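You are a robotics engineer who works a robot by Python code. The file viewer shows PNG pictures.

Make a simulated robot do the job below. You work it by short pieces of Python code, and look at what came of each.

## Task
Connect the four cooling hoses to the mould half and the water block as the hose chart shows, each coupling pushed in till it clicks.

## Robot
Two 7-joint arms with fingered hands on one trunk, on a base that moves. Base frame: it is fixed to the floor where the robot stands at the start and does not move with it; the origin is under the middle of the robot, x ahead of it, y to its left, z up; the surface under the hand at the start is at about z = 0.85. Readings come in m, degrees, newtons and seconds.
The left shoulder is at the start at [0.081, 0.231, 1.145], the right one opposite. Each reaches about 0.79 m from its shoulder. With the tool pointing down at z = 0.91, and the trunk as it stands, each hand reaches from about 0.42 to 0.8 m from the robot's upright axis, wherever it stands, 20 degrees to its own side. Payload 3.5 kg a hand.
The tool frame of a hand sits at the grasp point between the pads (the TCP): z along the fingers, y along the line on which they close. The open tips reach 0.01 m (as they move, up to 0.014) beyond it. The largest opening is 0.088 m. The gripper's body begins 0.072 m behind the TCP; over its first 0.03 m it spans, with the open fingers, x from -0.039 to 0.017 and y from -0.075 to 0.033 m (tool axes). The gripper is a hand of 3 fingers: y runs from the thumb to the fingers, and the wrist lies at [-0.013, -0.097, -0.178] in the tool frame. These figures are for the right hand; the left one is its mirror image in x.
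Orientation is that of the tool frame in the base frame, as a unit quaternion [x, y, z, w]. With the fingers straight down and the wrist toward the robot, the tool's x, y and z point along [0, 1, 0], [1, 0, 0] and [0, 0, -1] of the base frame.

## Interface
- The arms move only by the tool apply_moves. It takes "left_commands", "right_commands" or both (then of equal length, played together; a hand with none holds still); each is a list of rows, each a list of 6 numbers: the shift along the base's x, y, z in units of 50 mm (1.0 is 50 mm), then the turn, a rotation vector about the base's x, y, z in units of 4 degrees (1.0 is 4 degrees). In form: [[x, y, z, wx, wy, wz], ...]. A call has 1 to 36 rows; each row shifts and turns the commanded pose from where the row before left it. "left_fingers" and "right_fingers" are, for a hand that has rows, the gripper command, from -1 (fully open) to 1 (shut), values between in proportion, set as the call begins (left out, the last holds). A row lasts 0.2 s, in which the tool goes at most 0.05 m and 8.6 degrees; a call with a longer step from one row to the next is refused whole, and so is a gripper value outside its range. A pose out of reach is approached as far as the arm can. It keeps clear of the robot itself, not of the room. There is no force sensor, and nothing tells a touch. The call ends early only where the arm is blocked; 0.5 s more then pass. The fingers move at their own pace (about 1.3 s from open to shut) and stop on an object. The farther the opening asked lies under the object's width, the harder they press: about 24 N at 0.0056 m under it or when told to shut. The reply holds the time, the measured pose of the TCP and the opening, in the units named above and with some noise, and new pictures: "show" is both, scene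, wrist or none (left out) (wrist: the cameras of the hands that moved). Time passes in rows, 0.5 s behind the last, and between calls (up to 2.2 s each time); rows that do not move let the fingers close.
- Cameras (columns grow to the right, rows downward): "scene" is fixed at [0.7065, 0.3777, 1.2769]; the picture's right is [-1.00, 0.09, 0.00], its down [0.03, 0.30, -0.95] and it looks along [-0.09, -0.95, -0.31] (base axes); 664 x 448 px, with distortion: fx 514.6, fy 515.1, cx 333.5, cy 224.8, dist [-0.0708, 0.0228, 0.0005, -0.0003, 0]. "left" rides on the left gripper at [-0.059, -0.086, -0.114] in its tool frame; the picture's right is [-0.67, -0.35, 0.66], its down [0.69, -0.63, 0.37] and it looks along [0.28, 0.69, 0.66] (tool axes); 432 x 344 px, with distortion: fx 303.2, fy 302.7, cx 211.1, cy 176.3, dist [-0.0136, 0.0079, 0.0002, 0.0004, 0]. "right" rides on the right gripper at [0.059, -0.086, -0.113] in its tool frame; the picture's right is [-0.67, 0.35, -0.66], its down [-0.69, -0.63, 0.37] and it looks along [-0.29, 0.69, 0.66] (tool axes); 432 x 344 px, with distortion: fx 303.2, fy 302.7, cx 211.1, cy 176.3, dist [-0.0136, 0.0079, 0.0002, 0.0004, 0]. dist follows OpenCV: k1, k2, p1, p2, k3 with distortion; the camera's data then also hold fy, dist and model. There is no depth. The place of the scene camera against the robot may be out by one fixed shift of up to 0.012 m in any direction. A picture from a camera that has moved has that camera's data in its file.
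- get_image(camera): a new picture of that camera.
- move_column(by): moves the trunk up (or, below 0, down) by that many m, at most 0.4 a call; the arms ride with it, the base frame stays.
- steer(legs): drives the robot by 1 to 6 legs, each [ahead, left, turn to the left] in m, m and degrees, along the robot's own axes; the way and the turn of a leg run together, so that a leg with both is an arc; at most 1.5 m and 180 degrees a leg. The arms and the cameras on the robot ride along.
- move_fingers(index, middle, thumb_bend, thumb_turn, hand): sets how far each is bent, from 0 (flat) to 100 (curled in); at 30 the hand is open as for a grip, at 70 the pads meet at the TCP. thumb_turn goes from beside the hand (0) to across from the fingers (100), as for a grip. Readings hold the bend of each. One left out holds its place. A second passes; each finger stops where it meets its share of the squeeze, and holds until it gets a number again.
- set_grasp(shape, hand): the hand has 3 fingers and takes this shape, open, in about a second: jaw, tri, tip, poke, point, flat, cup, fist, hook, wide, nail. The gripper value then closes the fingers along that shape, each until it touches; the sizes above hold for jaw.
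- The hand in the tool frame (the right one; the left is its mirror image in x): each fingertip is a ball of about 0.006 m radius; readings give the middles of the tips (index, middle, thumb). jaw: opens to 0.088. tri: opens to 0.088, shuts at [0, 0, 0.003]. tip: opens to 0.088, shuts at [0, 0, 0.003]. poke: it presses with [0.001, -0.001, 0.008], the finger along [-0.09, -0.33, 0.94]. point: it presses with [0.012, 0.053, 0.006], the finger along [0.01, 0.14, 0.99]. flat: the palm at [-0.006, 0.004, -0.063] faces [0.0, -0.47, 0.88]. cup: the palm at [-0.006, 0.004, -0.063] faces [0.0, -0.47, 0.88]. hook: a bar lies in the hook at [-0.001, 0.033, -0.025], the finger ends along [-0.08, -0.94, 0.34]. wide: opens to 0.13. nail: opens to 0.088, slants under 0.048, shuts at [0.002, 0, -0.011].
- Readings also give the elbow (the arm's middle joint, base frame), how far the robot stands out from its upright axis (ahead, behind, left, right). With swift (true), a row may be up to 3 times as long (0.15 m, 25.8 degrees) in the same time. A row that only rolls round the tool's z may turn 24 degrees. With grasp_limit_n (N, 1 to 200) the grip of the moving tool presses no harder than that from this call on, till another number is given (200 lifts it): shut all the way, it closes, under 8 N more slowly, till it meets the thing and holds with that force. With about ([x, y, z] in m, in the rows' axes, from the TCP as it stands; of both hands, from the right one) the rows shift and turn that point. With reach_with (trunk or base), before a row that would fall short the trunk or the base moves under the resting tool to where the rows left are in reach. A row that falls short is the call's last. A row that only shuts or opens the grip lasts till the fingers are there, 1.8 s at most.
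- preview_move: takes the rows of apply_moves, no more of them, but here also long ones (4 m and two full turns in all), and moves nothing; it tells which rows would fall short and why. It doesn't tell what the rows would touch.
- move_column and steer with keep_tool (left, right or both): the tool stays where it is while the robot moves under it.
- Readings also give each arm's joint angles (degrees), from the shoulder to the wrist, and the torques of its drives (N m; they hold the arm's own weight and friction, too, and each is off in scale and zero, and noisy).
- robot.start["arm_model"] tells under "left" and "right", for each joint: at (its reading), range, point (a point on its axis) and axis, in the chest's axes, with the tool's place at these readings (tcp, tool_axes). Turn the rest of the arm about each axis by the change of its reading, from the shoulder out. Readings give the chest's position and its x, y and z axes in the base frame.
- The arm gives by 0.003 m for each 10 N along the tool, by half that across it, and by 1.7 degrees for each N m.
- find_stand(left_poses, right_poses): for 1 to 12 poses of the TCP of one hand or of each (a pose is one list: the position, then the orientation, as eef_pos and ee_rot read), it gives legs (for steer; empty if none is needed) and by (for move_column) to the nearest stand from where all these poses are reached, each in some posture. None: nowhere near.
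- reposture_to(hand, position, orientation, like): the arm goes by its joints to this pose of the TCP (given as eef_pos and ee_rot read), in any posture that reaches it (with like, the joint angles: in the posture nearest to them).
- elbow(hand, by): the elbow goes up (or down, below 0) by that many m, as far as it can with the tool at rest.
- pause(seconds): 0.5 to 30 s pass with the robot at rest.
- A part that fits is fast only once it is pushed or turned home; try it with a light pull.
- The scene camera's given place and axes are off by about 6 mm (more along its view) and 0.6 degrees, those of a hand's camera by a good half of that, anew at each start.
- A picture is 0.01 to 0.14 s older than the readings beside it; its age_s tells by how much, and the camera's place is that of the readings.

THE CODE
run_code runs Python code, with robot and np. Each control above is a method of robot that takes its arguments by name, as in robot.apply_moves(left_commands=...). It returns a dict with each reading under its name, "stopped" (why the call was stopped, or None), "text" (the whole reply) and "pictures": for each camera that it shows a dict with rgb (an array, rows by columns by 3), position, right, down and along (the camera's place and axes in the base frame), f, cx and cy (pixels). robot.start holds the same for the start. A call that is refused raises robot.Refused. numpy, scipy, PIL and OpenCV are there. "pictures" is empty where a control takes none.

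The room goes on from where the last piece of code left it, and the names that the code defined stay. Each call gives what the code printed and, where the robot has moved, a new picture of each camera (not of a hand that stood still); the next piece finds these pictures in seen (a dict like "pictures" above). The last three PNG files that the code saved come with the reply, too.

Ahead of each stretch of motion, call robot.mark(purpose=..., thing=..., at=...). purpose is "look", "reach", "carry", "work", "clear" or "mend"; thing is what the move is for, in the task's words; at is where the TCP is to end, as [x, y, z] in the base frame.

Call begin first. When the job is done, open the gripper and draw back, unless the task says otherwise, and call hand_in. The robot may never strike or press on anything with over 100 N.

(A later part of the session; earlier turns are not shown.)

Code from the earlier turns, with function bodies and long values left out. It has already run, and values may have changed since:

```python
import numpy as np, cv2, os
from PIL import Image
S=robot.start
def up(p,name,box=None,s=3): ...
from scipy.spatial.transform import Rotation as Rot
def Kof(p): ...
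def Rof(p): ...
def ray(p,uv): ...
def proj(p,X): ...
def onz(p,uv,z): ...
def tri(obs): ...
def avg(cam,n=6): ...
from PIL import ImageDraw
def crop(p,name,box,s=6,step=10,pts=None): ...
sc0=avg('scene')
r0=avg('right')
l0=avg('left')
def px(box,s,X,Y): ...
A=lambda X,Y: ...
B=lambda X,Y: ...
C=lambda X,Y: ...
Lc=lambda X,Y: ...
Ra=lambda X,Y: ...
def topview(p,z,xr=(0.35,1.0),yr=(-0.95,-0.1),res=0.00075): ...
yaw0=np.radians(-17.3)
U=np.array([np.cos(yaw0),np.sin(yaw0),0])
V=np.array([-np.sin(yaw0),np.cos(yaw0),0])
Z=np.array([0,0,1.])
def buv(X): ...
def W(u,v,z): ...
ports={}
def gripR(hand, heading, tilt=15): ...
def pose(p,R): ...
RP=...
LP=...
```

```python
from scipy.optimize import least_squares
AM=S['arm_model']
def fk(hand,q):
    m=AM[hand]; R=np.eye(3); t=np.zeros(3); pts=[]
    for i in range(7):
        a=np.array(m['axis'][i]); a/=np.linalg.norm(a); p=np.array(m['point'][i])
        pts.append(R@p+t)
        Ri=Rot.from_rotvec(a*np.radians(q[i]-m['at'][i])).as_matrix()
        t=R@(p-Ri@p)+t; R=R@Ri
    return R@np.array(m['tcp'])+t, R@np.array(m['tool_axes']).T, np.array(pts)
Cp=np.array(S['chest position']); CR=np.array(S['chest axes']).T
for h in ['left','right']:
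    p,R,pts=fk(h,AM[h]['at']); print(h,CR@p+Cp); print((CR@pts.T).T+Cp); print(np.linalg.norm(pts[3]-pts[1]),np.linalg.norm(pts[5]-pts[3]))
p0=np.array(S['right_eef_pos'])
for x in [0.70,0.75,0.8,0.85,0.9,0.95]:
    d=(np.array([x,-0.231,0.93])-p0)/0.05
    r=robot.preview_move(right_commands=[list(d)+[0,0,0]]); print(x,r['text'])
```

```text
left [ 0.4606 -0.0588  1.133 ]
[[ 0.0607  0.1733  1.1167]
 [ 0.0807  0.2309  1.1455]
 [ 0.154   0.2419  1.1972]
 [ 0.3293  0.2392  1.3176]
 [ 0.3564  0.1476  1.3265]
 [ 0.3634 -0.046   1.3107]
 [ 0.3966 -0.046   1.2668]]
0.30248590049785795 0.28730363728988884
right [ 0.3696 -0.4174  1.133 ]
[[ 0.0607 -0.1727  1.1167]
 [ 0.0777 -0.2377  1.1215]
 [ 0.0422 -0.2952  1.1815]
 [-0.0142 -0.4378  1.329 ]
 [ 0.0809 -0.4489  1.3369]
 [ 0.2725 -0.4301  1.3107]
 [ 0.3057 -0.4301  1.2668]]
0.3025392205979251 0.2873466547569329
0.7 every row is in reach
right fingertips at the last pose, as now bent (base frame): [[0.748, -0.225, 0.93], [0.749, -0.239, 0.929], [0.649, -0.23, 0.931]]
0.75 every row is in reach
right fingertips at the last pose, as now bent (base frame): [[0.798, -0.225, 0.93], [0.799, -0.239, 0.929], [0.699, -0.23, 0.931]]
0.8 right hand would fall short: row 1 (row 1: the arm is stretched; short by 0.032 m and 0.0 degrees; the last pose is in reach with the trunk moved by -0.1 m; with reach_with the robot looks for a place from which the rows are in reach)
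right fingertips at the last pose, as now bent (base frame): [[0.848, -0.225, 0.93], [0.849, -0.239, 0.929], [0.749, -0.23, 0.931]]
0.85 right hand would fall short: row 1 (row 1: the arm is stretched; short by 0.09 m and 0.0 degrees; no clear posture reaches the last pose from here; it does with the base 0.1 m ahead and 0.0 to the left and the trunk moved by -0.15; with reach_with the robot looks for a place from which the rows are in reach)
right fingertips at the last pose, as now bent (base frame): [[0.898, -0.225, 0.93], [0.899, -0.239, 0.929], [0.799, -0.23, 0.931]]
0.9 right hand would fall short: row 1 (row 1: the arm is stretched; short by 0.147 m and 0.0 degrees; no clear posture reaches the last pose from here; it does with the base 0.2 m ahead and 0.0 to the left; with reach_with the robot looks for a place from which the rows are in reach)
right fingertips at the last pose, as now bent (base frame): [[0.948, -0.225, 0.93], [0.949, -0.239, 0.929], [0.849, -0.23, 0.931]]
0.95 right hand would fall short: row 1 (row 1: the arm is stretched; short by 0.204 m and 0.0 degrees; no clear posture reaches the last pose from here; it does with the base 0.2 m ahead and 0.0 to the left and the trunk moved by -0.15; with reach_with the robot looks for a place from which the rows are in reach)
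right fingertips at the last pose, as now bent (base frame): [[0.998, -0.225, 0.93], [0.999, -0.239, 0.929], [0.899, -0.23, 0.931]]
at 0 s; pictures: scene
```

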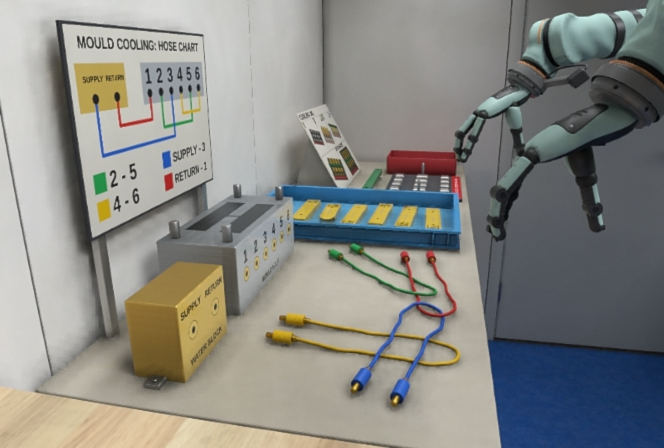

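```python
for z in [0.93,0.85]:
  for x in [0.775,0.785,0.795,0.805,0.815,0.825,0.835,0.845]:
    d=(np.array([x,-0.231,z])-p0)/0.05
    r=robot.preview_move(right_commands=[list(d)+[0,0,0]]); print(z,x,r['text'].split('\n')[0][40:230])
```

```text
0.93 0.775 1: the arm is stretched; short by 0.003 m and 0.0 degrees; the last pose is in reach with the trunk moved by -0.15 m; with reach_with the robot looks for a place from which the rows are in r
0.93 0.785 1: the arm is stretched; short by 0.017 m and 0.0 degrees; the last pose is in reach with the trunk moved by -0.05 m; with reach_with the robot looks for a place from which the rows are in r
0.93 0.795 1: the arm is stretched; short by 0.026 m and 0.0 degrees; the last pose is in reach with the trunk moved by -0.05 m; with reach_with the robot looks for a place from which the rows are in r
0.93 0.805 1: the arm is stretched; short by 0.038 m and 0.0 degrees; the last pose is in reach with the trunk moved by -0.1 m; with reach_with the robot looks for a place from which the rows are in re
0.93 0.815 1: the arm is stretched; short by 0.051 m and 0.0 degrees; the last pose is in reach with the trunk moved by -0.15 m; with reach_with the robot looks for a place from which the rows are in r
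0.93 0.825 1: the arm is stretched; short by 0.062 m and 0.0 degrees; the last pose is in reach with the trunk moved by -0.15 m; with reach_with the robot looks for a place from which the rows are in r
0.93 0.835 1: the arm is stretched; short by 0.074 m and 0.0 degrees; no clear posture reaches the last pose from here; it does with the base 0.1 m ahead and 0.0 to the left and the trunk moved by -0.1
0.93 0.845 1: the arm is stretched; short by 0.085 m and 0.0 degrees; no clear posture reaches the last pose from here; it does with the base 0.1 m ahead and 0.0 to the left and the trunk moved by -0.1
0.85 0.775 1: the arm is stretched; short by 0.012 m and 0.0 degrees; the last pose is in reach with the trunk moved by -0.1 m; with reach_with the robot looks for a place from which the rows are in re
0.85 0.785 1: the arm is stretched; short by 0.024 m and 0.0 degrees; the last pose is in reach with the trunk moved by -0.15 m; with reach_with the robot looks for a place from which the rows are in r
0.85 0.795 1: the arm is stretched; short by 0.036 m and 0.0 degrees; the last pose is in reach with the trunk moved by -0.15 m; with reach_with the robot looks for a place from which the rows are in r
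0.85 0.805 1: the arm is stretched; short by 0.048 m and 0.0 degrees; the last pose is in reach with the trunk moved by -0.2 m; with reach_with the robot looks for a place from which the rows are in re
0.85 0.815 1: the arm is stretched; short by 0.059 m and 0.0 degrees; the last pose is in reach with the trunk moved by -0.1 m; with reach_with the robot looks for a place from which the rows are in re
0.85 0.825 1: the arm is stretched; short by 0.07 m and 0.0 degrees; the last pose is in reach with the trunk moved by -0.15 m; with reach_with the robot looks for a place from which the rows are in re
0.85 0.835 1: the arm is stretched; short by 0.082 m and 0.0 degrees; the last pose is in reach with the trunk moved by -0.15 m; with reach_with the robot looks for a place from which the rows are in r
0.85 0.845 1: the arm is stretched; short by 0.093 m and 0.0 degrees; the last pose is in reach with the trunk moved by -0.2 m; with reach_with the robot looks for a place from which the rows are in re
at 0 s; pictures: scene
```

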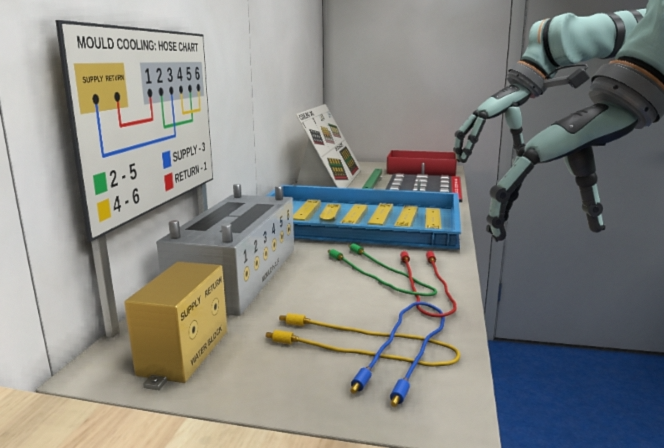

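```python
Y0=np.degrees(yaw0)
def chest_model(u,v,hd,by):
    Rz=Rot.from_euler('z',hd+Y0,degrees=True).as_matrix()
    R=Rz@Rot.from_euler('y',10-by*70,degrees=True).as_matrix()
    p=W(u,v,0)+Rz@np.array([0.024-0.43*by,0,1.1223+by]); return p,R
def ik(hand,p,R,chest,q0,w=1e-3,qref=None):
    cp,cR=chest; pl=cR.T@(np.array(p)-cp); Rl=cR.T@R; rg=np.array(AM[hand]['range']); q0=np.clip(q0,rg[:,0]+1,rg[:,1]-1)
    qref=q0 if qref is None else qref
    def f(q):
        a,b,_=fk(hand,q); return np.r_[(a-pl),0.2*Rot.from_matrix(b@Rl.T).as_rotvec(),w*np.radians(q-qref)]
    s=least_squares(f,q0,bounds=(rg[:,0],rg[:,1]),x_scale=50.)
    e=np.linalg.norm(s.fun[:6]); pts=(cR@fk(hand,s.x)[2].T).T+cp
    return s.x,e,pts
cpl=dict(G1=((0.788,-0.507),-45),G2=((0.754,-0.549),-45),Y2=((0.792,-0.184),-3),Y1=((0.794,-0.125),-3),Ra=((0.63,-0.525),-79),Rb=((0.573,-0.543),-79),B1=((0.655,-0.04),76),B2=((0.598,-0.023),76))
seq=[('G1',2),('G2',5),('Y2',6),('Y1',4),('Ra',1),('Rb','R'),('B1','S'),('B2',3)]
for (u,v,by,tilt) in [(0.19,-0.125,-0.1,20)]:
    ch=chest_model(u,v,0,by); q=np.array(AM['right']['at'])
    for c,k in seq:
        (cu,cv),h=cpl[c]
        for nm,p,R in [(c,W(cu,cv,0.858),gripR('right',h+Y0,tilt)),(k,ports[k]-0.02*U,gripR('right',Y0,tilt))]:
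            q,e,pts=ik('right',p,R,ch,q,qref=np.array([80,90,-50,70,100,-70,20.]))
            print(nm,np.round(q),round(e,4),'d',round(np.linalg.norm(pts[5]-pts[1]),3),'elbow',buv(pts[3]))
```

```text
G1 [ 65.  94. -49. 102. 104. -50.  -9.] 0.0 d 0.414 elbow [ 0.4172 -0.642   1.0544]
2 [ 87.  53. -42.  71. 123. -87. -38.] 0.0 d 0.511 elbow [ 0.5789 -0.5076  0.9993]
G2 [ 63. 104. -55. 105. 114. -41. -23.] 0.0 d 0.405 elbow [ 0.3772 -0.6474  1.0883]
5 [  81.   61.  -33.   58.  135. -101.  -53.] 0.0 d 0.542 elbow [ 0.548  -0.5521  1.0018]
Y2 [ 84.  53. -54.  98. 103. -69. -14.] 0.0 d 0.429 elbow [ 0.5752 -0.5103  0.983 ]
6 [  82.   62.  -31.   47.  138. -109.  -59.] 0.0 d 0.562 elbow [ 0.5488 -0.5519  1.009 ]
Y1 [ 89.  44. -57.  93.  98. -69.  -9.] 0.0 d 0.445 elbow [ 0.5975 -0.4646  0.9848]
4 [ 82.  60. -36.  64. 132. -96. -48.] 0.0 d 0.527 elbow [ 0.5547 -0.5435  0.9991]
Ra [ 73. 122. -69. 141.  70. -55.  61.] 0.0 d 0.251 elbow [ 0.3016 -0.6361  1.1418]
1 [ 90.  48. -45.  71. 119. -84. -34.] 0.0 d 0.511 elbow [ 0.5927 -0.4809  1.0015]
Rb [ 33. 147. -49. 144.  39. -21.  83.] 0.0095 d 0.237 elbow [ 0.2923 -0.55    1.2497]
R [ 98.  31. -51.  61. 110. -78. -27.] 0.0 d 0.534 elbow [ 0.6189 -0.3845  1.0128]
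B1 [  89.   22.  -49.   80.  146. -114.  -59.] 0.0 d 0.487 elbow [ 0.6104 -0.3562  0.9499]
S [104.  18. -52.  47. 107. -75. -29.] 0.0 d 0.561 elbow [ 0.6174 -0.3124  1.0242]
B2 [  88.   22.  -51.   92.  141. -105.  -54.] 0.0 d 0.449 elbow [ 0.6085 -0.3583  0.943 ]
3 [ 84.  57. -39.  69. 127. -91. -43.] 0.0 d 0.516 elbow [ 0.5657 -0.5284  0.9984]
at 0 s; pictures: none, as the robot has not moved
```

```python
LOG=[]
def keep(r):
    global last
    last=r; LOG.append({k:v for k,v in r.items() if k!='pictures'}); return r
def show(r,hand='right'):
    print('t',r['time_s'],'stopped',r['stopped'],hand,'uvz',buv(r[hand+'_eef_pos']),'w',r[hand+'_width'],'q',r[hand+'_joint angles'],'tau',r[hand+'_joint torques'])
views={'sc0':sc0,'r0':r0,'l0':l0}
robot.mark(purpose='reach',thing='red hose coupling',at=[0.385,-0.69,0.86])
r=keep(robot.steer(legs=[[0.167,-0.156,-17.5]]))
print(r['text'])
```

```text
time_s: 2.2
left_eef_pos: [0.5628, -0.3849, 1.1294]
left_ee_rot: [0.808, 0.589, 0.0, -0.003]
left_width: 0.0877
left_shape: jaw
left_bend: [30.0, 30.0, 30.0, 97.0]
left_fingertips: [[-0.0049, 0.0487, 0.0018], [0.009, 0.0504, 0.0026], [0.0002, -0.0499, 0.0013]]
left_joint angles: [132.2, 36.0, -82.4, 97.9, 119.5, -102.6, 123.1]
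left_joint torques: [11.05, 3.56, 4.21, -4.11, -0.27, -0.08, -0.03]
left_elbow: [0.5265, -0.0596, 1.3182]
right_eef_pos: [0.3649, -0.6998, 1.1284]
right_ee_rot: [0.809, 0.588, 0.001, -0.002]
right_width: 0.0877
right_shape: jaw
right_bend: [30.0, 30.0, 30.0, 97.0]
right_fingertips: [[0.0048, 0.0488, 0.0032], [-0.0093, 0.0501, 0.0035], [-0.0004, -0.0499, 0.0009]]
right_joint angles: [53.3, 145.7, -40.2, 122.5, 144.4, -53.0, 21.8]
right_joint torques: [2.0, 6.4, 4.63, -3.74, 0.08, 0.31, 0.06]
right_elbow: [-0.0094, -0.5941, 1.3276]
trunk travel left (down, up): [-0.2, 0.255]
robot x, y, heading: [0.1418, -0.1821, -18.3]
stands out: [0.529, 0.261, 0.305, 0.512]
chest position: [0.1629, -0.1934, 1.1216]
chest axes: [[0.9369, -0.3027, -0.1747], [0.308, 0.9514, 0.003], [0.1653, -0.0566, 0.9846]]
at 2 s; pictures: scene, right, left
```

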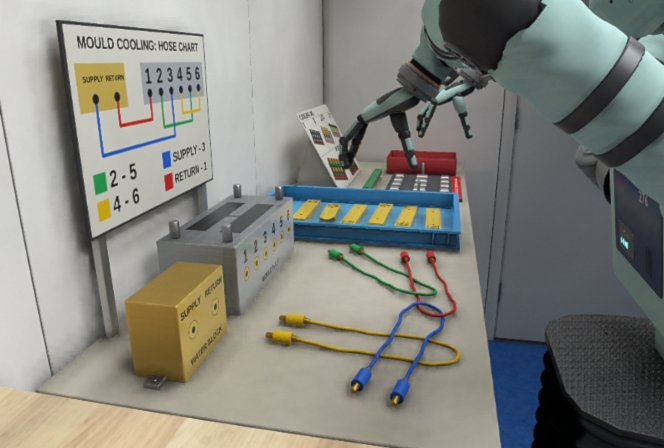

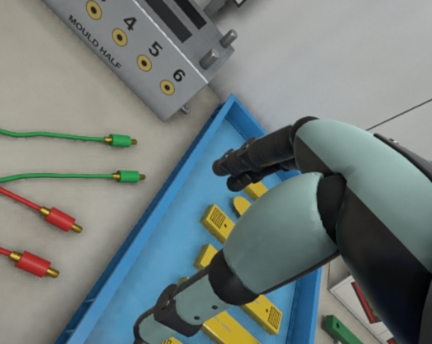

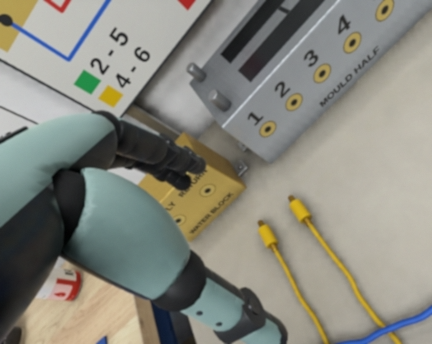

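```python
def snap(name,cam,n=6):
    rs=[robot.get_image(camera=cam) for i in range(n)]
    ps=[x['pictures'][cam] for x in rs]
    p=dict(ps[-1]); p['rgb']=np.clip(np.mean([q['rgb'].astype(float) for q in ps],0)+.5,0,255).astype(np.uint8)
    for k in ['position','right','down','along']: p[k]=np.mean([q[k] for q in ps],0)
    p['cam']=cam; p['spread']=np.std([q['position'] for q in ps],0); p['read']={k:v for k,v in rs[-1].items() if k!='pictures'}
    views[name]=p; return p
sc0['cam']='scene';r0['cam']='right';l0['cam']='left'
r1=snap('r1','right');l1=snap('l1','left');sc1=snap('sc1','scene')
print(r1['spread'],r1['read'].keys(),r1['read']['text'][:300])
def sample(p,P):
    uv=proj(p,P.reshape(-1,3)).reshape(P.shape[:-1]+(2,)).astype(np.float32)
    return cv2.remap(p['rgb'].astype(np.float32),uv[...,0],uv[...,1],cv2.INTER_CUBIC,borderMode=cv2.BORDER_REPLICATE)
def portfit(p,X,rad=0.016):
    # centre of point symmetry in the rectified face patch
    g=np.arange(-rad,rad+1e-9,0.0005); GV,GZ=np.meshgrid(-g,-g); rr=np.hypot(GV,GZ); m=rr<0.0135
    def patch(c): return sample(p,X+(GV+c[0])[...,None]*V+(GZ+c[1])[...,None]*Z)
    c=np.zeros(2)
    for R_ in [0.012,0.009,0.009,0.009]:
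        im=patch(c).mean(2); im=cv2.GaussianBlur(im,(0,0),2); k=np.argmin(np.where(rr<R_*0.8,im,999)); c=c+np.array([GV.ravel()[k],GZ.ravel()[k]])
    def f(c):
        im=patch(c); d=(im-im[::-1,::-1]); return (d*np.clip((0.0145-rr)/0.003,0,1)[...,None]).ravel()
    s=least_squares(lambda x:f(x*1e-3),c*1e3,diff_step=None,jac=lambda x:np.stack([(f((x+e)*1e-3)-f((x-e)*1e-3))/0.6 for e in np.eye(2)*0.3],1))
    c=s.x*1e-3; return proj(p,X+c[0]*V+c[1]*Z)[0],c,patch(c)
OBS={}
def addports(name,keys,pv=None):
    tiles=[]
    for k in keys:
        p=views[name] if pv is None else pv
        uv,c,im=portfit(p,ports[k]); OBS[(name,k)]=uv; print(name,k,uv,np.round(c*1e3,1)); tiles.append(cv2.resize(np.clip(im,0,255).astype(np.uint8),None,fx=2,fy=2))
    return np.hstack(tiles+[np.zeros_like(tiles[0])]*(8-len(tiles)))
T=[addports('sc0',['S','R',1,2,3,4,5,6]),addports('r0',['S','R',1]),addports('r1',[3,4,5,6]),addports('l1',['R',1,2,3,4,5])]
Image.fromarray(np.vstack(T)).save('a.png')
crop(r1,'b.png',(0,110,190,300),6)
crop(l1,'c.png',(160,0,432,260),4)
```

```text
[0. 0. 0.] dict_keys(['stopped', 'text', 'taken']) taken
sc0 S [193.129  329.2877] [-0.  -0.3]
sc0 R [214.9449 306.2566] [-0.2 -0. ]
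sc0 1 [246.1855 273.2921] [ 0.6 -0.1]
sc0 2 [256.2514 262.6915] [0.3 0.1]
sc0 3 [265.5537 253.093 ] [-1.5 -0.5]
sc0 4 [273.8909 244.2611] [-1.2 -0.8]
sc0 5 [281.3 236.3] [-0. -0.]
sc0 6 [288.384  228.8573] [ 0.9 -0.1]
r0 S [174.9146  33.2885] [ 0.8 -1.2]
r0 R [195.6154  66.1475] [-0.1 -0.7]
r0 1 [232.0545 124.1949] [ 0.9 -0.2]
r1 3 [93.2412  9.7643] [ 1.8 -1.6]
r1 4 [119.1282  37.0702] [ 3.1 -1.6]
r1 5 [143.6402  62.8075] [ 1.4 -1. ]
r1 6 [166.6626  87.133 ] [ 3.1 -0.9]
l1 R [207.1826 190.1833] [-4.1  3.2]
l1 1 [267.382  128.8277] [-4.5  2.5]
l1 2 [293.6157 101.9823] [-6.1  2.6]
l1 3 [321.7863  73.2422] [-7.2  2.2]
l1 4 [351.9798  42.4896] [-6.9  1.7]
l1 5 [384.388    9.4139] [-8.9  1.9]
at 2 s; pictures: a.png, b.png, c.png
```

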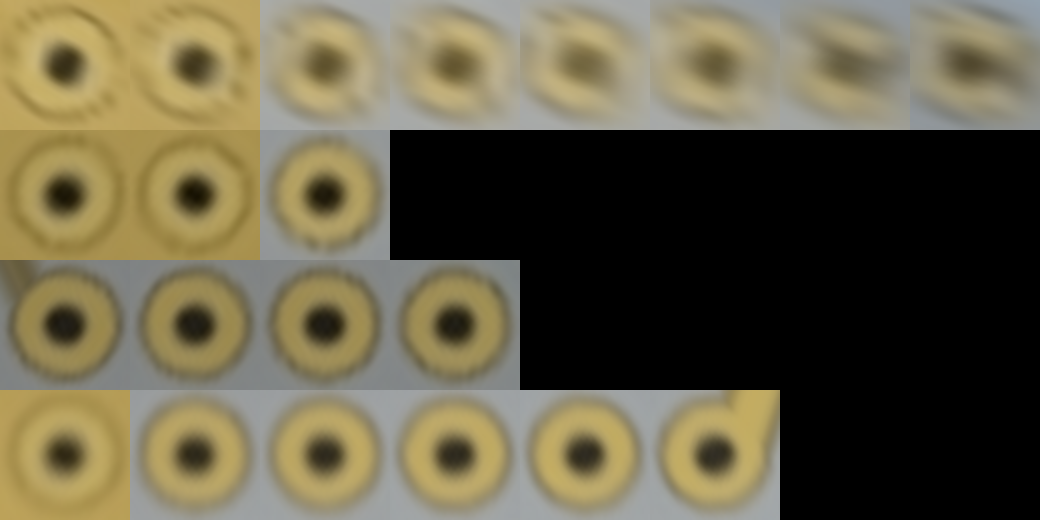

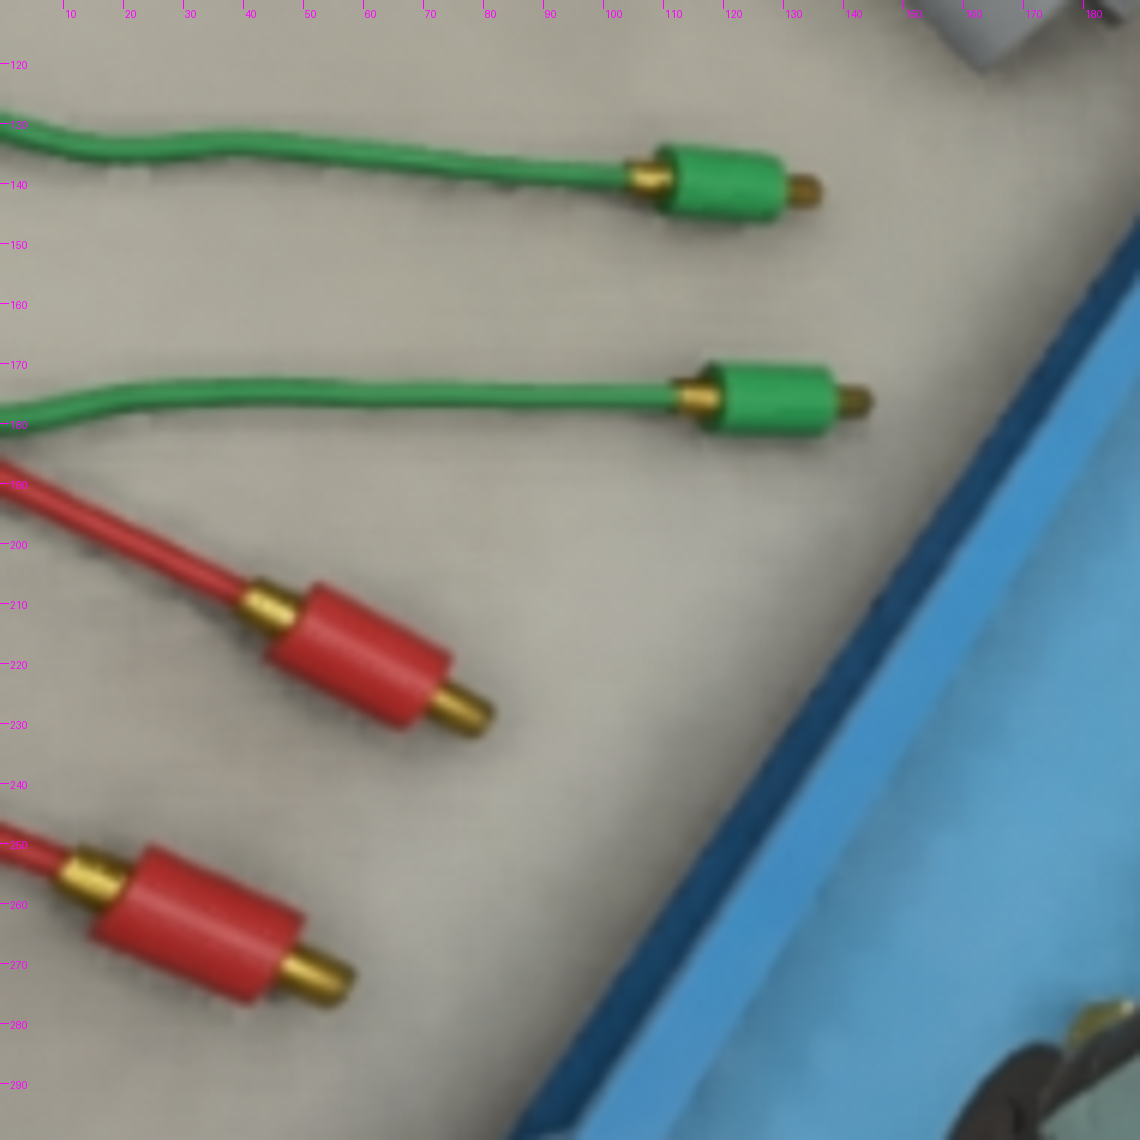

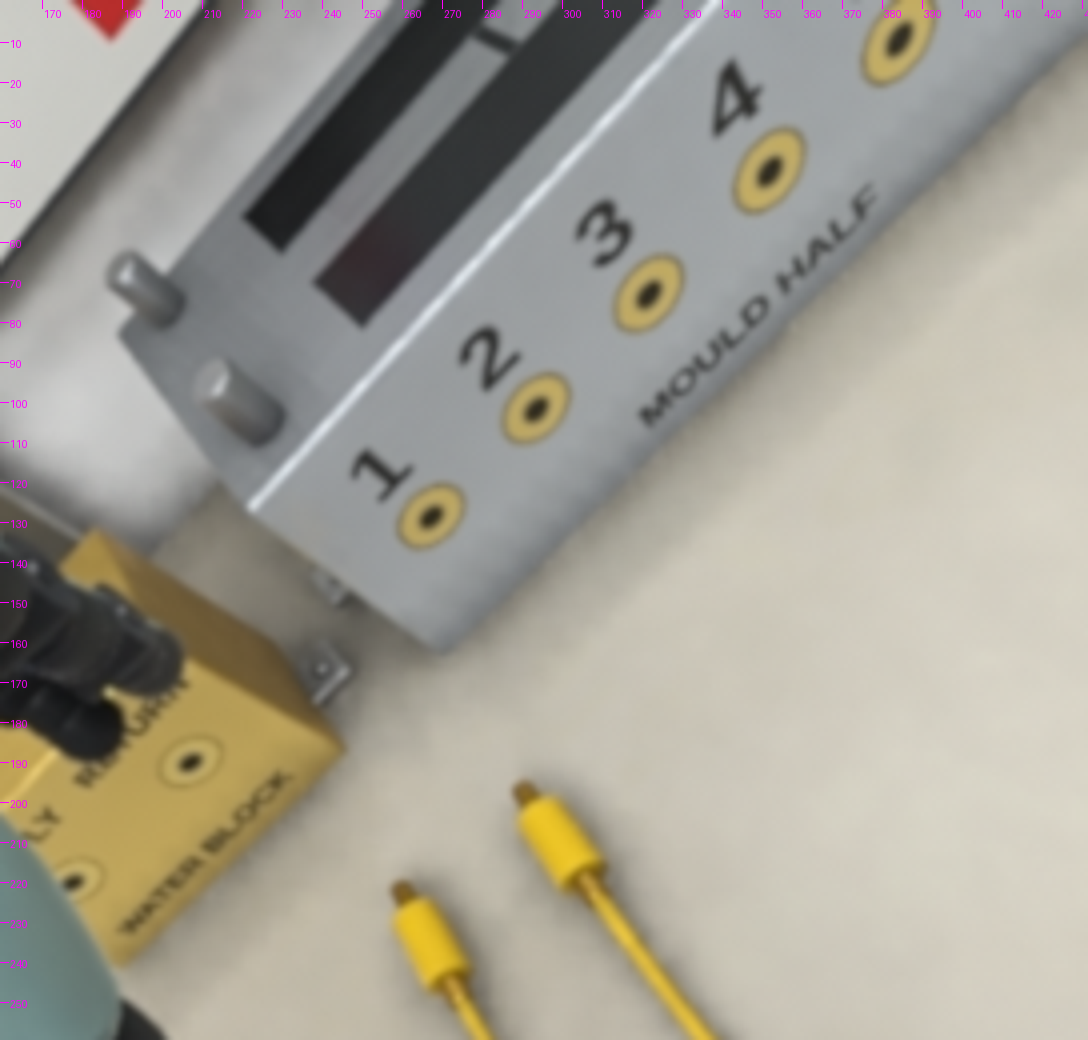

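```python
def tool(r,hand='right'): return np.array(r[hand+'_eef_pos']),Rot.from_quat(r[hand+'_ee_rot']).as_matrix()
def tips(r,hand='right'):
    p,R=tool(r,hand); return np.array(r[hand+'_fingertips'])@R.T+p
for nm,rr in [('r0',S),('r1',last)]:
    p=views[nm]; t,R=tool(rr); print(R.T@(p['position']-t)); print(Rof(p)@R); print(proj(p,tips(rr)))
print(last['right_ee_rot'],last['right_eef_pos'],last['pictures']['right']['position'],r1['position'],last['pictures']['right']['along'],r1['along'])
crop(r0,'a.png',(195,135,275,205),12,pts=proj(r0,tips(S)))
crop(r1,'b.png',(115,274,205,344),12,pts=proj(r1,tips(last)))
crop(sc1,'c.png',(325,85,485,180),7,pts=np.vstack([proj(sc1,tips(last)),proj(sc1,tips(last,'left'))]))
```

```text
[ 0.0584 -0.0864 -0.115 ]
[[-0.6699  0.3496 -0.655 ]
 [-0.6859 -0.6293  0.3655]
 [-0.2843  0.6941  0.6613]]
[[220.3677 168.0409]
 [235.4189 182.3664]
 [150.5273 328.1717]]
[ 0.0605 -0.0865 -0.114 ]
[[-0.6699  0.3509 -0.6543]
 [-0.6861 -0.6294  0.3648]
 [-0.2838  0.6933  0.6624]]
[[224.1982 169.5106]
 [239.1523 183.8022]
 [156.2523 330.4539]]
Traceback (most recent call last):
  File "code11", line 7, in <module>
    print(last['right_ee_rot'],last['right_eef_pos'],last['pictures']['right']['position'],r1['position'],last['pictures']['right']['along'],r1['along'])
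                                                     ~~~~~~~~~~~~~~~~^^^^^^^^^
KeyError: 'right'
at 2 s; pictures: none, as the robot has not moved
```

```python
MNT=[]
def addmount(r,p):
    t,R=tool(r); MNT.append((R.T@(p['position']-t),Rof(p)@R))
def mount():
    m=np.mean([a for a,b in MNT]+[np.array([0.059,-0.086,-0.1134])]*4,0); M=np.mean([b for a,b in MNT],0); U_,_,Vt=np.linalg.svd(M); return m,U_@Vt
addmount(S,r0); addmount(last,r1)
def toolc(p):
    m,M=mount(); R=Rof(p).T@M; return p['position']-R@m,R
def tipsc(p,r):
    t,R=toolc(p); return np.array(r['right_fingertips'])@R.T+t
print(toolc(r0)[0],toolc(r1)[0],proj(r1,tipsc(r1,last)))
crop(r0,'a.png',(195,135,275,205),12,pts=proj(r0,tipsc(r0,S)))
crop(r1,'b.png',(115,274,205,344),12,pts=proj(r1,tipsc(r1,last)))
crop(sc1,'c.png',(325,85,485,180),7,pts=np.vstack([proj(sc1,tipsc(r1,last)),proj(sc1,tips(last,'left'))]))
```

```text
[ 0.3727 -0.4203  1.1303] [ 0.3649 -0.6984  1.1286] [[222.6423 168.2904]
 [237.6941 182.668 ]
 [153.5184 329.5697]]
at 2 s; pictures: a.png, b.png, c.png
```

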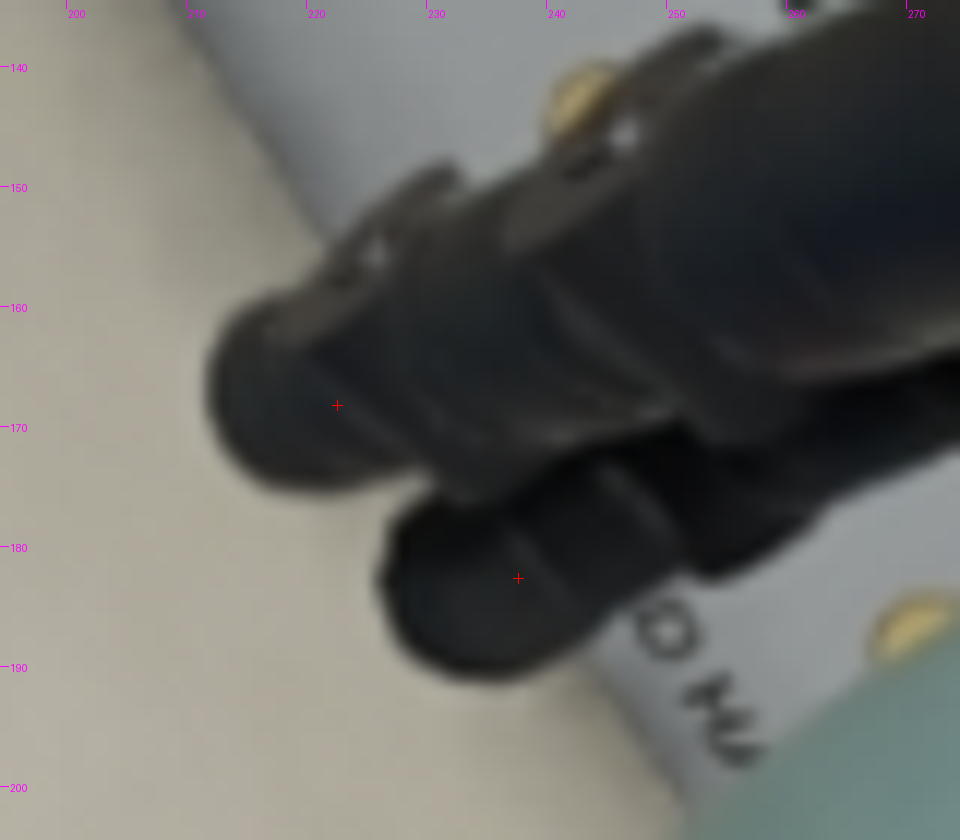

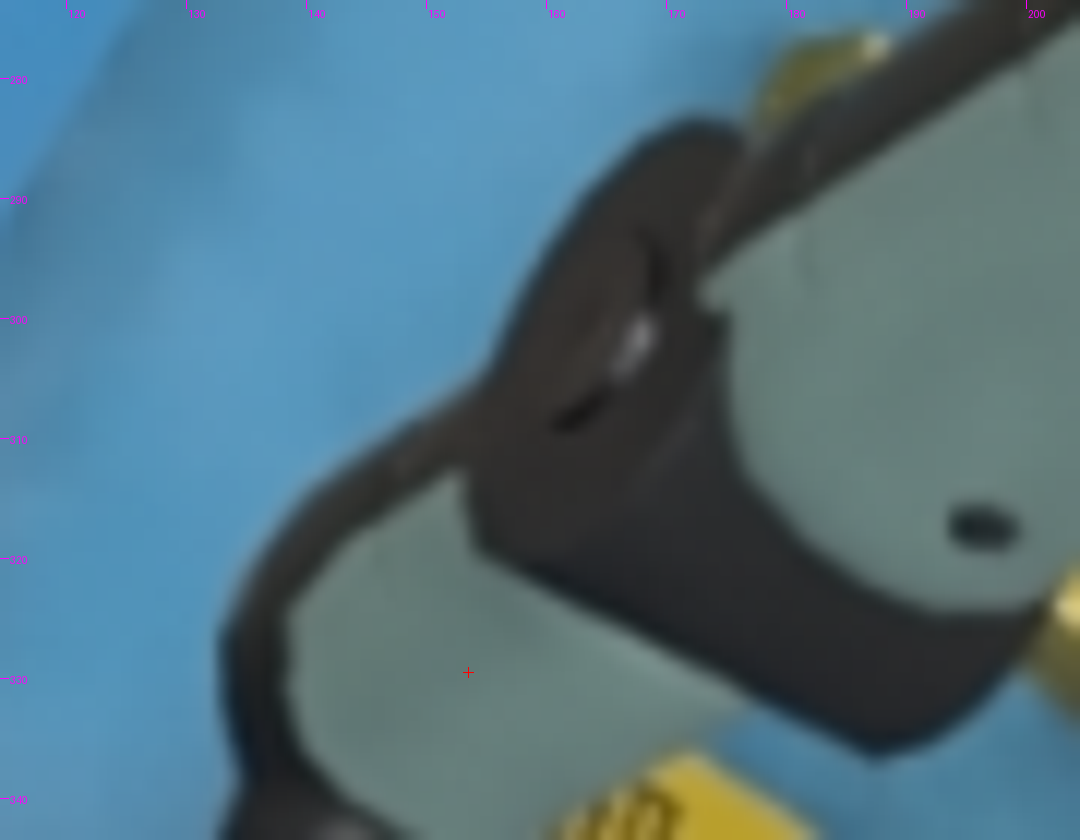

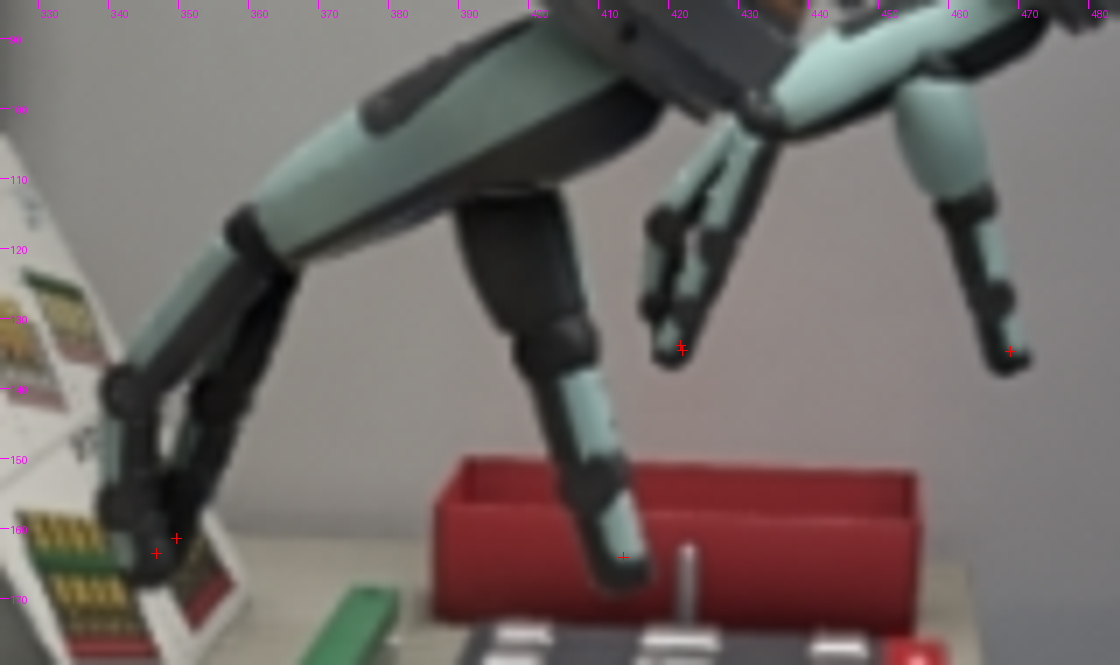

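```python
CAL={c:np.zeros(6) for c in ['scene','right','left']}
def corr(p,off=None,extra=None):
    off=CAL[p['cam']] if off is None else off
    if extra is not None: off=off+extra
    R=Rof(p); q=dict(p); q['position']=p['position']+R.T@off[:3]; R2=Rot.from_rotvec(off[3:]).as_matrix().T@R
    q['right'],q['down'],q['along']=R2; return q
PK=['S','R',1,2,3,4,5,6]
G=np.array([0.,0.893,-0.233,0.052,0.911,0.893,-0.024,-0.098,0.911])
def portpos(g):
    y=yaw0+g[0]; u=np.array([np.cos(y),np.sin(y),0]); v=np.array([-np.sin(y),np.cos(y),0])
    o=W(0.893,-0.3,0); d={}
    for i in range(6): d[i+1]=o+u*(g[1]-0.893)+v*(g[2]-i*g[3]+0.3)+g[4]*Z
    d['S']=o+u*(g[5]-0.893)+v*(g[6]+0.3)+g[8]*Z; d['R']=o+u*(g[5]-0.893)+v*(g[7]+0.3)+g[8]*Z
    return d
Bq=lambda X,Y:px((0,110),6,X,Y); Cq=lambda X,Y:px((160,0),4,X,Y)
FREE={'wbl':{'sc0':A(376,1064),'r0':C(112,237),'l0':Lc(197,218),'l1':Cq(120,968)},'wbr':{'sc0':A(586,815),'r0':C(345,600),'l1':Cq(348,748)},
 'wtr':{'sc0':A(560,477),'r0':C(575,397)},'wtrb':{'sc0':A(335,459),'r0':C(686,364),'l1':Cq(95,527)},
 'mbl':{'sc0':A(651,729),'r0':C(433,739),'l1':Cq(442,657)},'mtl':{'sc0':A(626,385),'r0':C(702,542),'l1':Cq(250,510)},'mtlb':{'sc0':A(233,361),'r0':C(878,464),'l1':Cq(118,333)},
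 'b1':{'sc0':B(591,966),'r0':Ra(500,228),'l0':Lc(613,712)},'b2':{'sc0':B(833,1042),'r0':Ra(40,158),'l0':Lc(652,948)},
 'y1':{'sc0':B(68,628),'r0':C(208,607),'l1':Cq(402,888)},'y2':{'sc0':B(148,526),'r0':C(303,772),'l1':Cq(523,788)}}
KNOWN=[('r0',tipsc(r0,S)[0],(220.3,167.0),1.5),('r0',tipsc(r0,S)[1],(235,182.6),1.5)]
Sq=lambda X,Y:px((325,85),7,X,Y)
KNOWN+=[('sc1',tipsc(r1,last)[2],Sq(1008,355),1.0),('sc1',tipsc(r1,last)[0],Sq(672,350),1.0)]
def BA(verbose=True):
    global G,PORT
    fk_=list(FREE); X0=[tri([(corr(views[v]),uv) for v,uv in FREE[k].items()])[0] for k in fk_]
    hv=sorted({v for v,k in OBS if views[v]['cam']!='scene'})
    x0=np.r_[CAL['scene'],CAL['right'],CAL['left'],G,np.ravel(X0),np.zeros(6*len(hv))]; n0=27+3*len(fk_)
    def f(x,split=False):
        cal=dict(scene=x[:6],right=x[6:12],left=x[12:18]); P=portpos(x[18:27]); F=x[27:n0].reshape(-1,3); E=x[n0:].reshape(-1,6)
        cv={}
        def gv(v):
            if v not in cv: cv[v]=corr(views[v],cal[views[v]['cam']],E[hv.index(v)] if v in hv else None)
            return cv[v]
        a=[(proj(gv(v),P[k])[0]-uv)/0.2 for (v,k),uv in OBS.items()]
        b=[(proj(gv(v),F[i])[0]-uv)/0.8 for i,k in enumerate(fk_) for v,uv in FREE[k].items()]
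        c=[(proj(gv(v),X)[0]-uv)/s for v,X,uv,s in KNOWN]
        pr=np.r_[x[:3]/0.007,x[3:6]/np.radians(0.5),x[6:9]/0.0025,x[9:12]/np.radians(0.3),x[12:15]/0.0025,x[15:18]/np.radians(0.3),(x[19]-x[23])/0.001,(x[22]-x[26])/0.001,(E[:,:3]/0.0002).ravel(),(E[:,3:]/np.radians(0.03)).ravel()]
        if split: return np.array(a)*0.2,np.array(b)*0.8,np.array(c),F
        return np.r_[np.ravel(a),np.ravel(b),np.ravel(c),pr]
    s=least_squares(f,x0,x_scale=0.001,loss='soft_l1',f_scale=2.)
    x=s.x; CAL.update(scene=x[:6],right=x[6:12],left=x[12:18]); G=x[18:27]; PORT=portpos(G)
    sd=np.sqrt(np.diag(np.linalg.inv(s.jac.T@s.jac))); a,b,c,F=f(x,True)
    if verbose:
        for i,cn in enumerate(['scene','right','left']): print(cn,x[6*i:6*i+3]*1e3,np.degrees(x[6*i+3:6*i+6]),'sd',np.round(sd[6*i:6*i+3]*1e3,1))
        print('G',G,'yaw',np.degrees(G[0]),'sd mm',np.round(sd[18:27]*1e3,2)); print('rms ports',np.sqrt((a**2).mean()),'max',abs(a).max(),'free',np.sqrt((b**2).mean()),'known',c.ravel())
    return dict(zip(fk_,F))
Fp=BA()
for k in Fp: print(k,buv(Fp[k]))
```

```text
scene [1.0833 0.5411 6.081 ] [0.2072 0.0698 0.5226] sd [3.3 2.3 3.6]
right [ 1.3431  0.7041 -1.4211] [0.0838 0.0856 0.3322] sd [1.  1.  1.5]
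left [-0.8809  0.7139  4.8337] [-0.1995 -0.09   -0.0273] sd [1.8 1.8 1.6]
G [-0.0056  0.89   -0.2349  0.0521  0.916   0.8901 -0.0275 -0.1015  0.9159] yaw -0.3182161859601246 sd mm [2.83 2.05 1.67 0.14 1.64 2.09 1.96 1.84 1.75]
rms ports 0.04979400824109307 max 0.10898982424743053 free 0.3436677409583917 known [-0.1996  0.574   0.0519 -0.3572 -0.8954 -0.6366 -0.025   0.3962]
wbl [0.8932 0.01   0.8525]
wbr [ 0.8936 -0.1387  0.8505]
wtr [ 0.8922 -0.1393  0.97  ]
wtrb [ 0.9703 -0.1387  0.9703]
mbl [ 0.892  -0.1953  0.8527]
mtl [ 0.8924 -0.1974  0.98  ]
mtlb [ 1.0397 -0.1969  0.9798]
b1 [ 0.6588 -0.0097  0.8584]
b2 [0.6031 0.0077 0.8586]
y1 [ 0.8197 -0.1284  0.86  ]
y2 [ 0.8161 -0.1885  0.8596]
at 2 s; pictures: none, as the robot has not moved
```

```python
from scipy.spatial import ConvexHull
from scipy.ndimage import map_coordinates
DIM=dict(hb=0.016,rb=0.010,rn=0.0045,ln=0.014,rf=0.005,lf=0.012)
def frame(a):
    a=a/np.linalg.norm(a); l=np.cross(Z,a); l/=np.linalg.norm(l); return np.stack([a,l,np.cross(a,l)],1)
def axis(h,pt): return np.array([np.cos(h)*np.cos(pt),np.sin(h)*np.cos(pt),np.sin(pt)])
TH=np.linspace(0,2*np.pi,72,endpoint=False)
def cylpts(x0,x1,r): return np.vstack([np.stack([np.full(72,x),r*np.cos(TH),r*np.sin(TH)],1) for x in (x0,x1)])
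def parts(D): return dict(body=cylpts(-D['hb'],D['hb'],D['rb']),nip=cylpts(D['hb'],D['hb']+D['ln'],D['rn']),fer=cylpts(-D['hb']-D['lf'],-D['hb'],D['rf']))
def chan(rgb,col):
    r,g,b=[rgb[...,i].astype(float) for i in range(3)]
    return {'red':r-g,'green':g-r,'blue':b-r,'yellow':(r+g)/2-b}[col]
def hullof(p,c,F,L):
    uv=proj(p,c+L@F.T); h=ConvexHull(uv).vertices; return uv[h],h
def inside(poly,pt): return cv2.pointPolygonTest(poly.astype(np.float32),(float(pt[0]),float(pt[1])),True)
def edges(p,c,F,col,D,W_=3.,use_nip=True,mask=None):
    PP=parts(D); H={k:hullof(p,c,F,PP[k]) for k in PP}; out=[]; ch=chan(p['rgb'],col); rgb=p['rgb'].astype(float); s=np.arange(-W_,W_+.01,0.25)
    for k in ['body']+(['nip'] if use_nip else []):
        uv,idx=H[k]; n=len(uv); acc=0
        for i in range(n):
            a,b=uv[i],uv[(i+1)%n]; Ln=np.linalg.norm(b-a); nn=np.array([b[1]-a[1],a[0]-b[0]])/Ln
            while acc<Ln:
                t=acc/Ln; acc+=1.0; q=a+t*(b-a)
                if not(4<q[0]<rgb.shape[1]-5 and 4<q[1]<rgb.shape[0]-5): continue
                if mask is not None and not mask(q): continue
                if any(inside(H[o][0],q)>-1.5 for o in H if o!=k): continue
                xy=q[None]+s[:,None]*nn
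                pr=np.stack([map_coordinates(rgb[...,j],[xy[:,1],xy[:,0]],order=1) for j in range(3)],1)
                if k=='body':
                    v=chan(pr,col); vi=v[:8].max(); vo=v[-3:].mean()
                    if vi-vo<25 or pr[-3:].mean()<55: continue
                else:
                    cin=pr[int(len(s)/2)-7:int(len(s)/2)-3].mean(0); co=pr[-3:].mean(0)
                    v=-pr[:,2]; vi=v[:len(s)//2+2].max(); vo=v[-3:].mean()
                    if vi-vo<25: continue
                m=(vi+vo)/2; j=np.where((v[:-1]>=m)&(v[1:]<m))[0]
                if len(j)==0: continue
                j=j[-1]; e=s[j]+0.25*(v[j]-m)/(v[j]-v[j+1])
                out.append((k,idx[i],idx[(i+1)%n],t,nn,q+e*nn))
            acc-=Ln
    return out
def fitc(vs,col,x0,prior,D=None,freeD=(),it=4,use_nip=True,masks=None,extra=None):
    # x = cx,cy,cz,heading,pitch
    D=dict(DIM if D is None else D); x=np.r_[x0,[D[k] for k in freeD],np.zeros(len(vs))]; x0=np.array(x0,float); nd=len(freeD)
    for k_ in range(it):
        D.update(zip(freeD,x[5:5+nd])); F=frame(axis(x[3],x[4]))
        E=[edges(p,x[:3],F,col,D,W_=4. if k_<2 else 3.,use_nip=use_nip,mask=None if masks is None else masks[i]) for i,p in enumerate(vs)]
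        def f(x):
            D2=dict(D); D2.update(zip(freeD,x[5:5+nd])); PP=parts(D2); F=frame(axis(x[3],x[4])); res=[]
            for i,(p,e) in enumerate(zip(vs,E)):
                if not e: continue
                uvs={k:proj(p,x[:3]+PP[k]@F.T) for k in ('body','nip')}
                res+=[(nn@(uvs[k][a]*(1-t)+uvs[k][b]*t-q)+x[5+nd+i])/0.5 for k,a,b,t,nn,q in e]
            return np.r_[res,(x[:5]-x0)/prior,x[5+nd:]/0.1,[] if extra is None else extra(x)]
        s=least_squares(f,x,x_scale=np.r_[[1e-3]*3,.02,.02,[1e-3]*nd,[.2]*len(vs)],loss='soft_l1'); x=s.x
    D.update(zip(freeD,x[5:5+nd])); sd=np.sqrt(np.diag(np.linalg.inv(s.jac.T@s.jac)))
    return x[:5],dict(D=D,n=[len(e) for e in E],rms=float(np.sqrt(np.mean(s.fun**2))*0.5),sd=sd[:5],E=E,bias=x[5+nd:])
def overlay(p,x,D=None,half=28,size=420,E=None,extra=None):
    D=DIM if D is None else D; F=frame(axis(x[3],x[4])); c=proj(p,x[:3])[0]; x0,y0=int(c[0]-half),int(c[1]-half); s=size/(2*half)
    im=Image.fromarray(p['rgb']).crop((x0,y0,x0+2*half,y0+2*half)).resize((size,size),Image.BICUBIC); d=ImageDraw.Draw(im)
    T=lambda uv:((uv[0]-x0+.5)*s,(uv[1]-y0+.5)*s)
    for k,L in parts(D).items():
        h,_=hullof(p,x[:3],F,L); d.line([T(q) for q in list(h)+[h[0]]],fill=(255,255,255),width=1)
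    if E: 
        for e in E: d.point(T(e[5]),fill=(255,0,255))
    if extra is not None:
        for q in proj(p,extra): X,Y=T(q); d.line([X-5,Y,X+5,Y],fill=(0,255,255)); d.line([X,Y-5,X,Y+5],fill=(0,255,255))
    return np.array(im)
def sheet(tiles,name,n=3):
    while len(tiles)%n: tiles=tiles+[np.zeros_like(tiles[0])]
    Image.fromarray(np.vstack([np.hstack(tiles[i:i+n]) for i in range(0,len(tiles),n)])).save(name)
def initc(p,back,tip,z=0.86):
    a=onz(p,back,z);b=onz(p,tip,z);d=(b-a)/np.linalg.norm(b-a); return np.r_[b-d*(DIM['hb']+DIM['ln']),np.arctan2(d[1],d[0]),0]
R1=corr(r1);SC=corr(sc1);L1=corr(l1);R0=corr(r0);L0=corr(l0)
CP={};tiles=[]
PR=np.array([.01,.01,.0005,.3,.01])
for n,col,vs,x in [('Rb','red',[R1,SC],initc(R1,Bq(60,875),Bq(350,988))),('Ra','red',[R1,SC],initc(R1,Bq(243,595),Bq(487,722))),
  ('G1','green',[R1,SC],initc(R1,Bq(625,177),Bq(820,192))),('G2','green',[R1,SC],initc(R1,Bq(675,397),Bq(870,402))),
  ('Y1','yellow',[R0,SC,L1],initc(L1,Cq(455,990),Cq(402,888))),('Y2','yellow',[R0,SC,L1],initc(L1,Cq(590,885),Cq(523,788))),
  ('B1','blue',[R0,SC,L0],initc(L0,Lc(900,611),Lc(613,712))),('B2','blue',[R0,SC,L0],initc(R0,Ra(190,480),Ra(40,158)))]:
    x,i=fitc(vs,col,x,PR,freeD=('hb','rb','rn','ln')); CP[n]=x
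    print(n,buv(x[:3]),np.degrees(x[3])-Y0,np.degrees(x[4]),i['n'],round(i['rms'],2),{k:round(v*1e3,1) for k,v in i['D'].items()},i['bias'])
    tiles+=[overlay(p,x,i['D'],E=e,size=330) for p,e in zip(vs[:2],i['E'])]
sheet(tiles,'a.png',4)
```

```text
Rb [ 0.571  -0.5271  0.8602] -79.83646858292337 -0.0371591228964248 [95, 15] 0.22 {'hb': np.float64(14.5), 'rb': np.float64(8.6), 'rn': np.float64(4.3), 'ln': np.float64(13.9), 'rf': 5.0, 'lf': 12.0} [0.0095 0.001 ]
Ra [ 0.6281 -0.5156  0.8608] -80.42286308246346 -0.08762584868616649 [83, 14] 0.23 {'hb': np.float64(14.4), 'rb': np.float64(8.5), 'rn': np.float64(4.4), 'ln': np.float64(13.7), 'rf': 5.0, 'lf': 12.0} [ 0.016  -0.0177]
G1 [ 0.7819 -0.5009  0.8612] -44.30686619999709 -0.08897110674548997 [54, 19] 0.25 {'hb': np.float64(12.6), 'rb': np.float64(8.3), 'rn': np.float64(4.4), 'ln': np.float64(14.2), 'rf': 5.0, 'lf': 12.0} [ 0.0432 -0.066 ]
G2 [ 0.742  -0.5462  0.8618] -45.90733331382806 0.02977896877997204 [51, 11] 0.35 {'hb': np.float64(12.2), 'rb': np.float64(8.0), 'rn': np.float64(4.3), 'ln': np.float64(13.6), 'rf': 5.0, 'lf': 12.0} [ 0.0194 -0.0323]
Y1 [ 0.7914 -0.1266  0.8607] -3.844986808318108 -1.0609046064969385 [37, 52, 57] 0.21 {'hb': np.float64(13.3), 'rb': np.float64(8.3), 'rn': np.float64(4.1), 'ln': np.float64(14.2), 'rf': 5.0, 'lf': 12.0} [-0.0138  0.05   -0.0245]
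Y2 [ 0.7879 -0.1869  0.8603] -3.012216128229305 -0.5157344996318601 [35, 50, 60] 0.18 {'hb': np.float64(13.3), 'rb': np.float64(8.3), 'rn': np.float64(4.0), 'ln': np.float64(13.8), 'rf': 5.0, 'lf': 12.0} [-0.0149  0.0781 -0.0284]
B1 [ 0.6529 -0.0369  0.8581] 77.85377662735482 -0.03938907326045816 [64, 48, 89] 0.38 {'hb': np.float64(14.8), 'rb': np.float64(8.7), 'rn': np.float64(4.1), 'ln': np.float64(12.8), 'rf': 5.0, 'lf': 12.0} [-0.0413  0.0321  0.0796]
B2 [ 0.5972 -0.0204  0.8588] 80.5223179542229 0.15049732585329875 [49, 55, 90] 0.33 {'hb': np.float64(16.3), 'rb': np.float64(8.7), 'rn': np.float64(4.5), 'ln': np.float64(13.3), 'rf': 5.0, 'lf': 12.0} [ 0.0751  0.0009 -0.0218]
at 2 s; pictures: a.png
```

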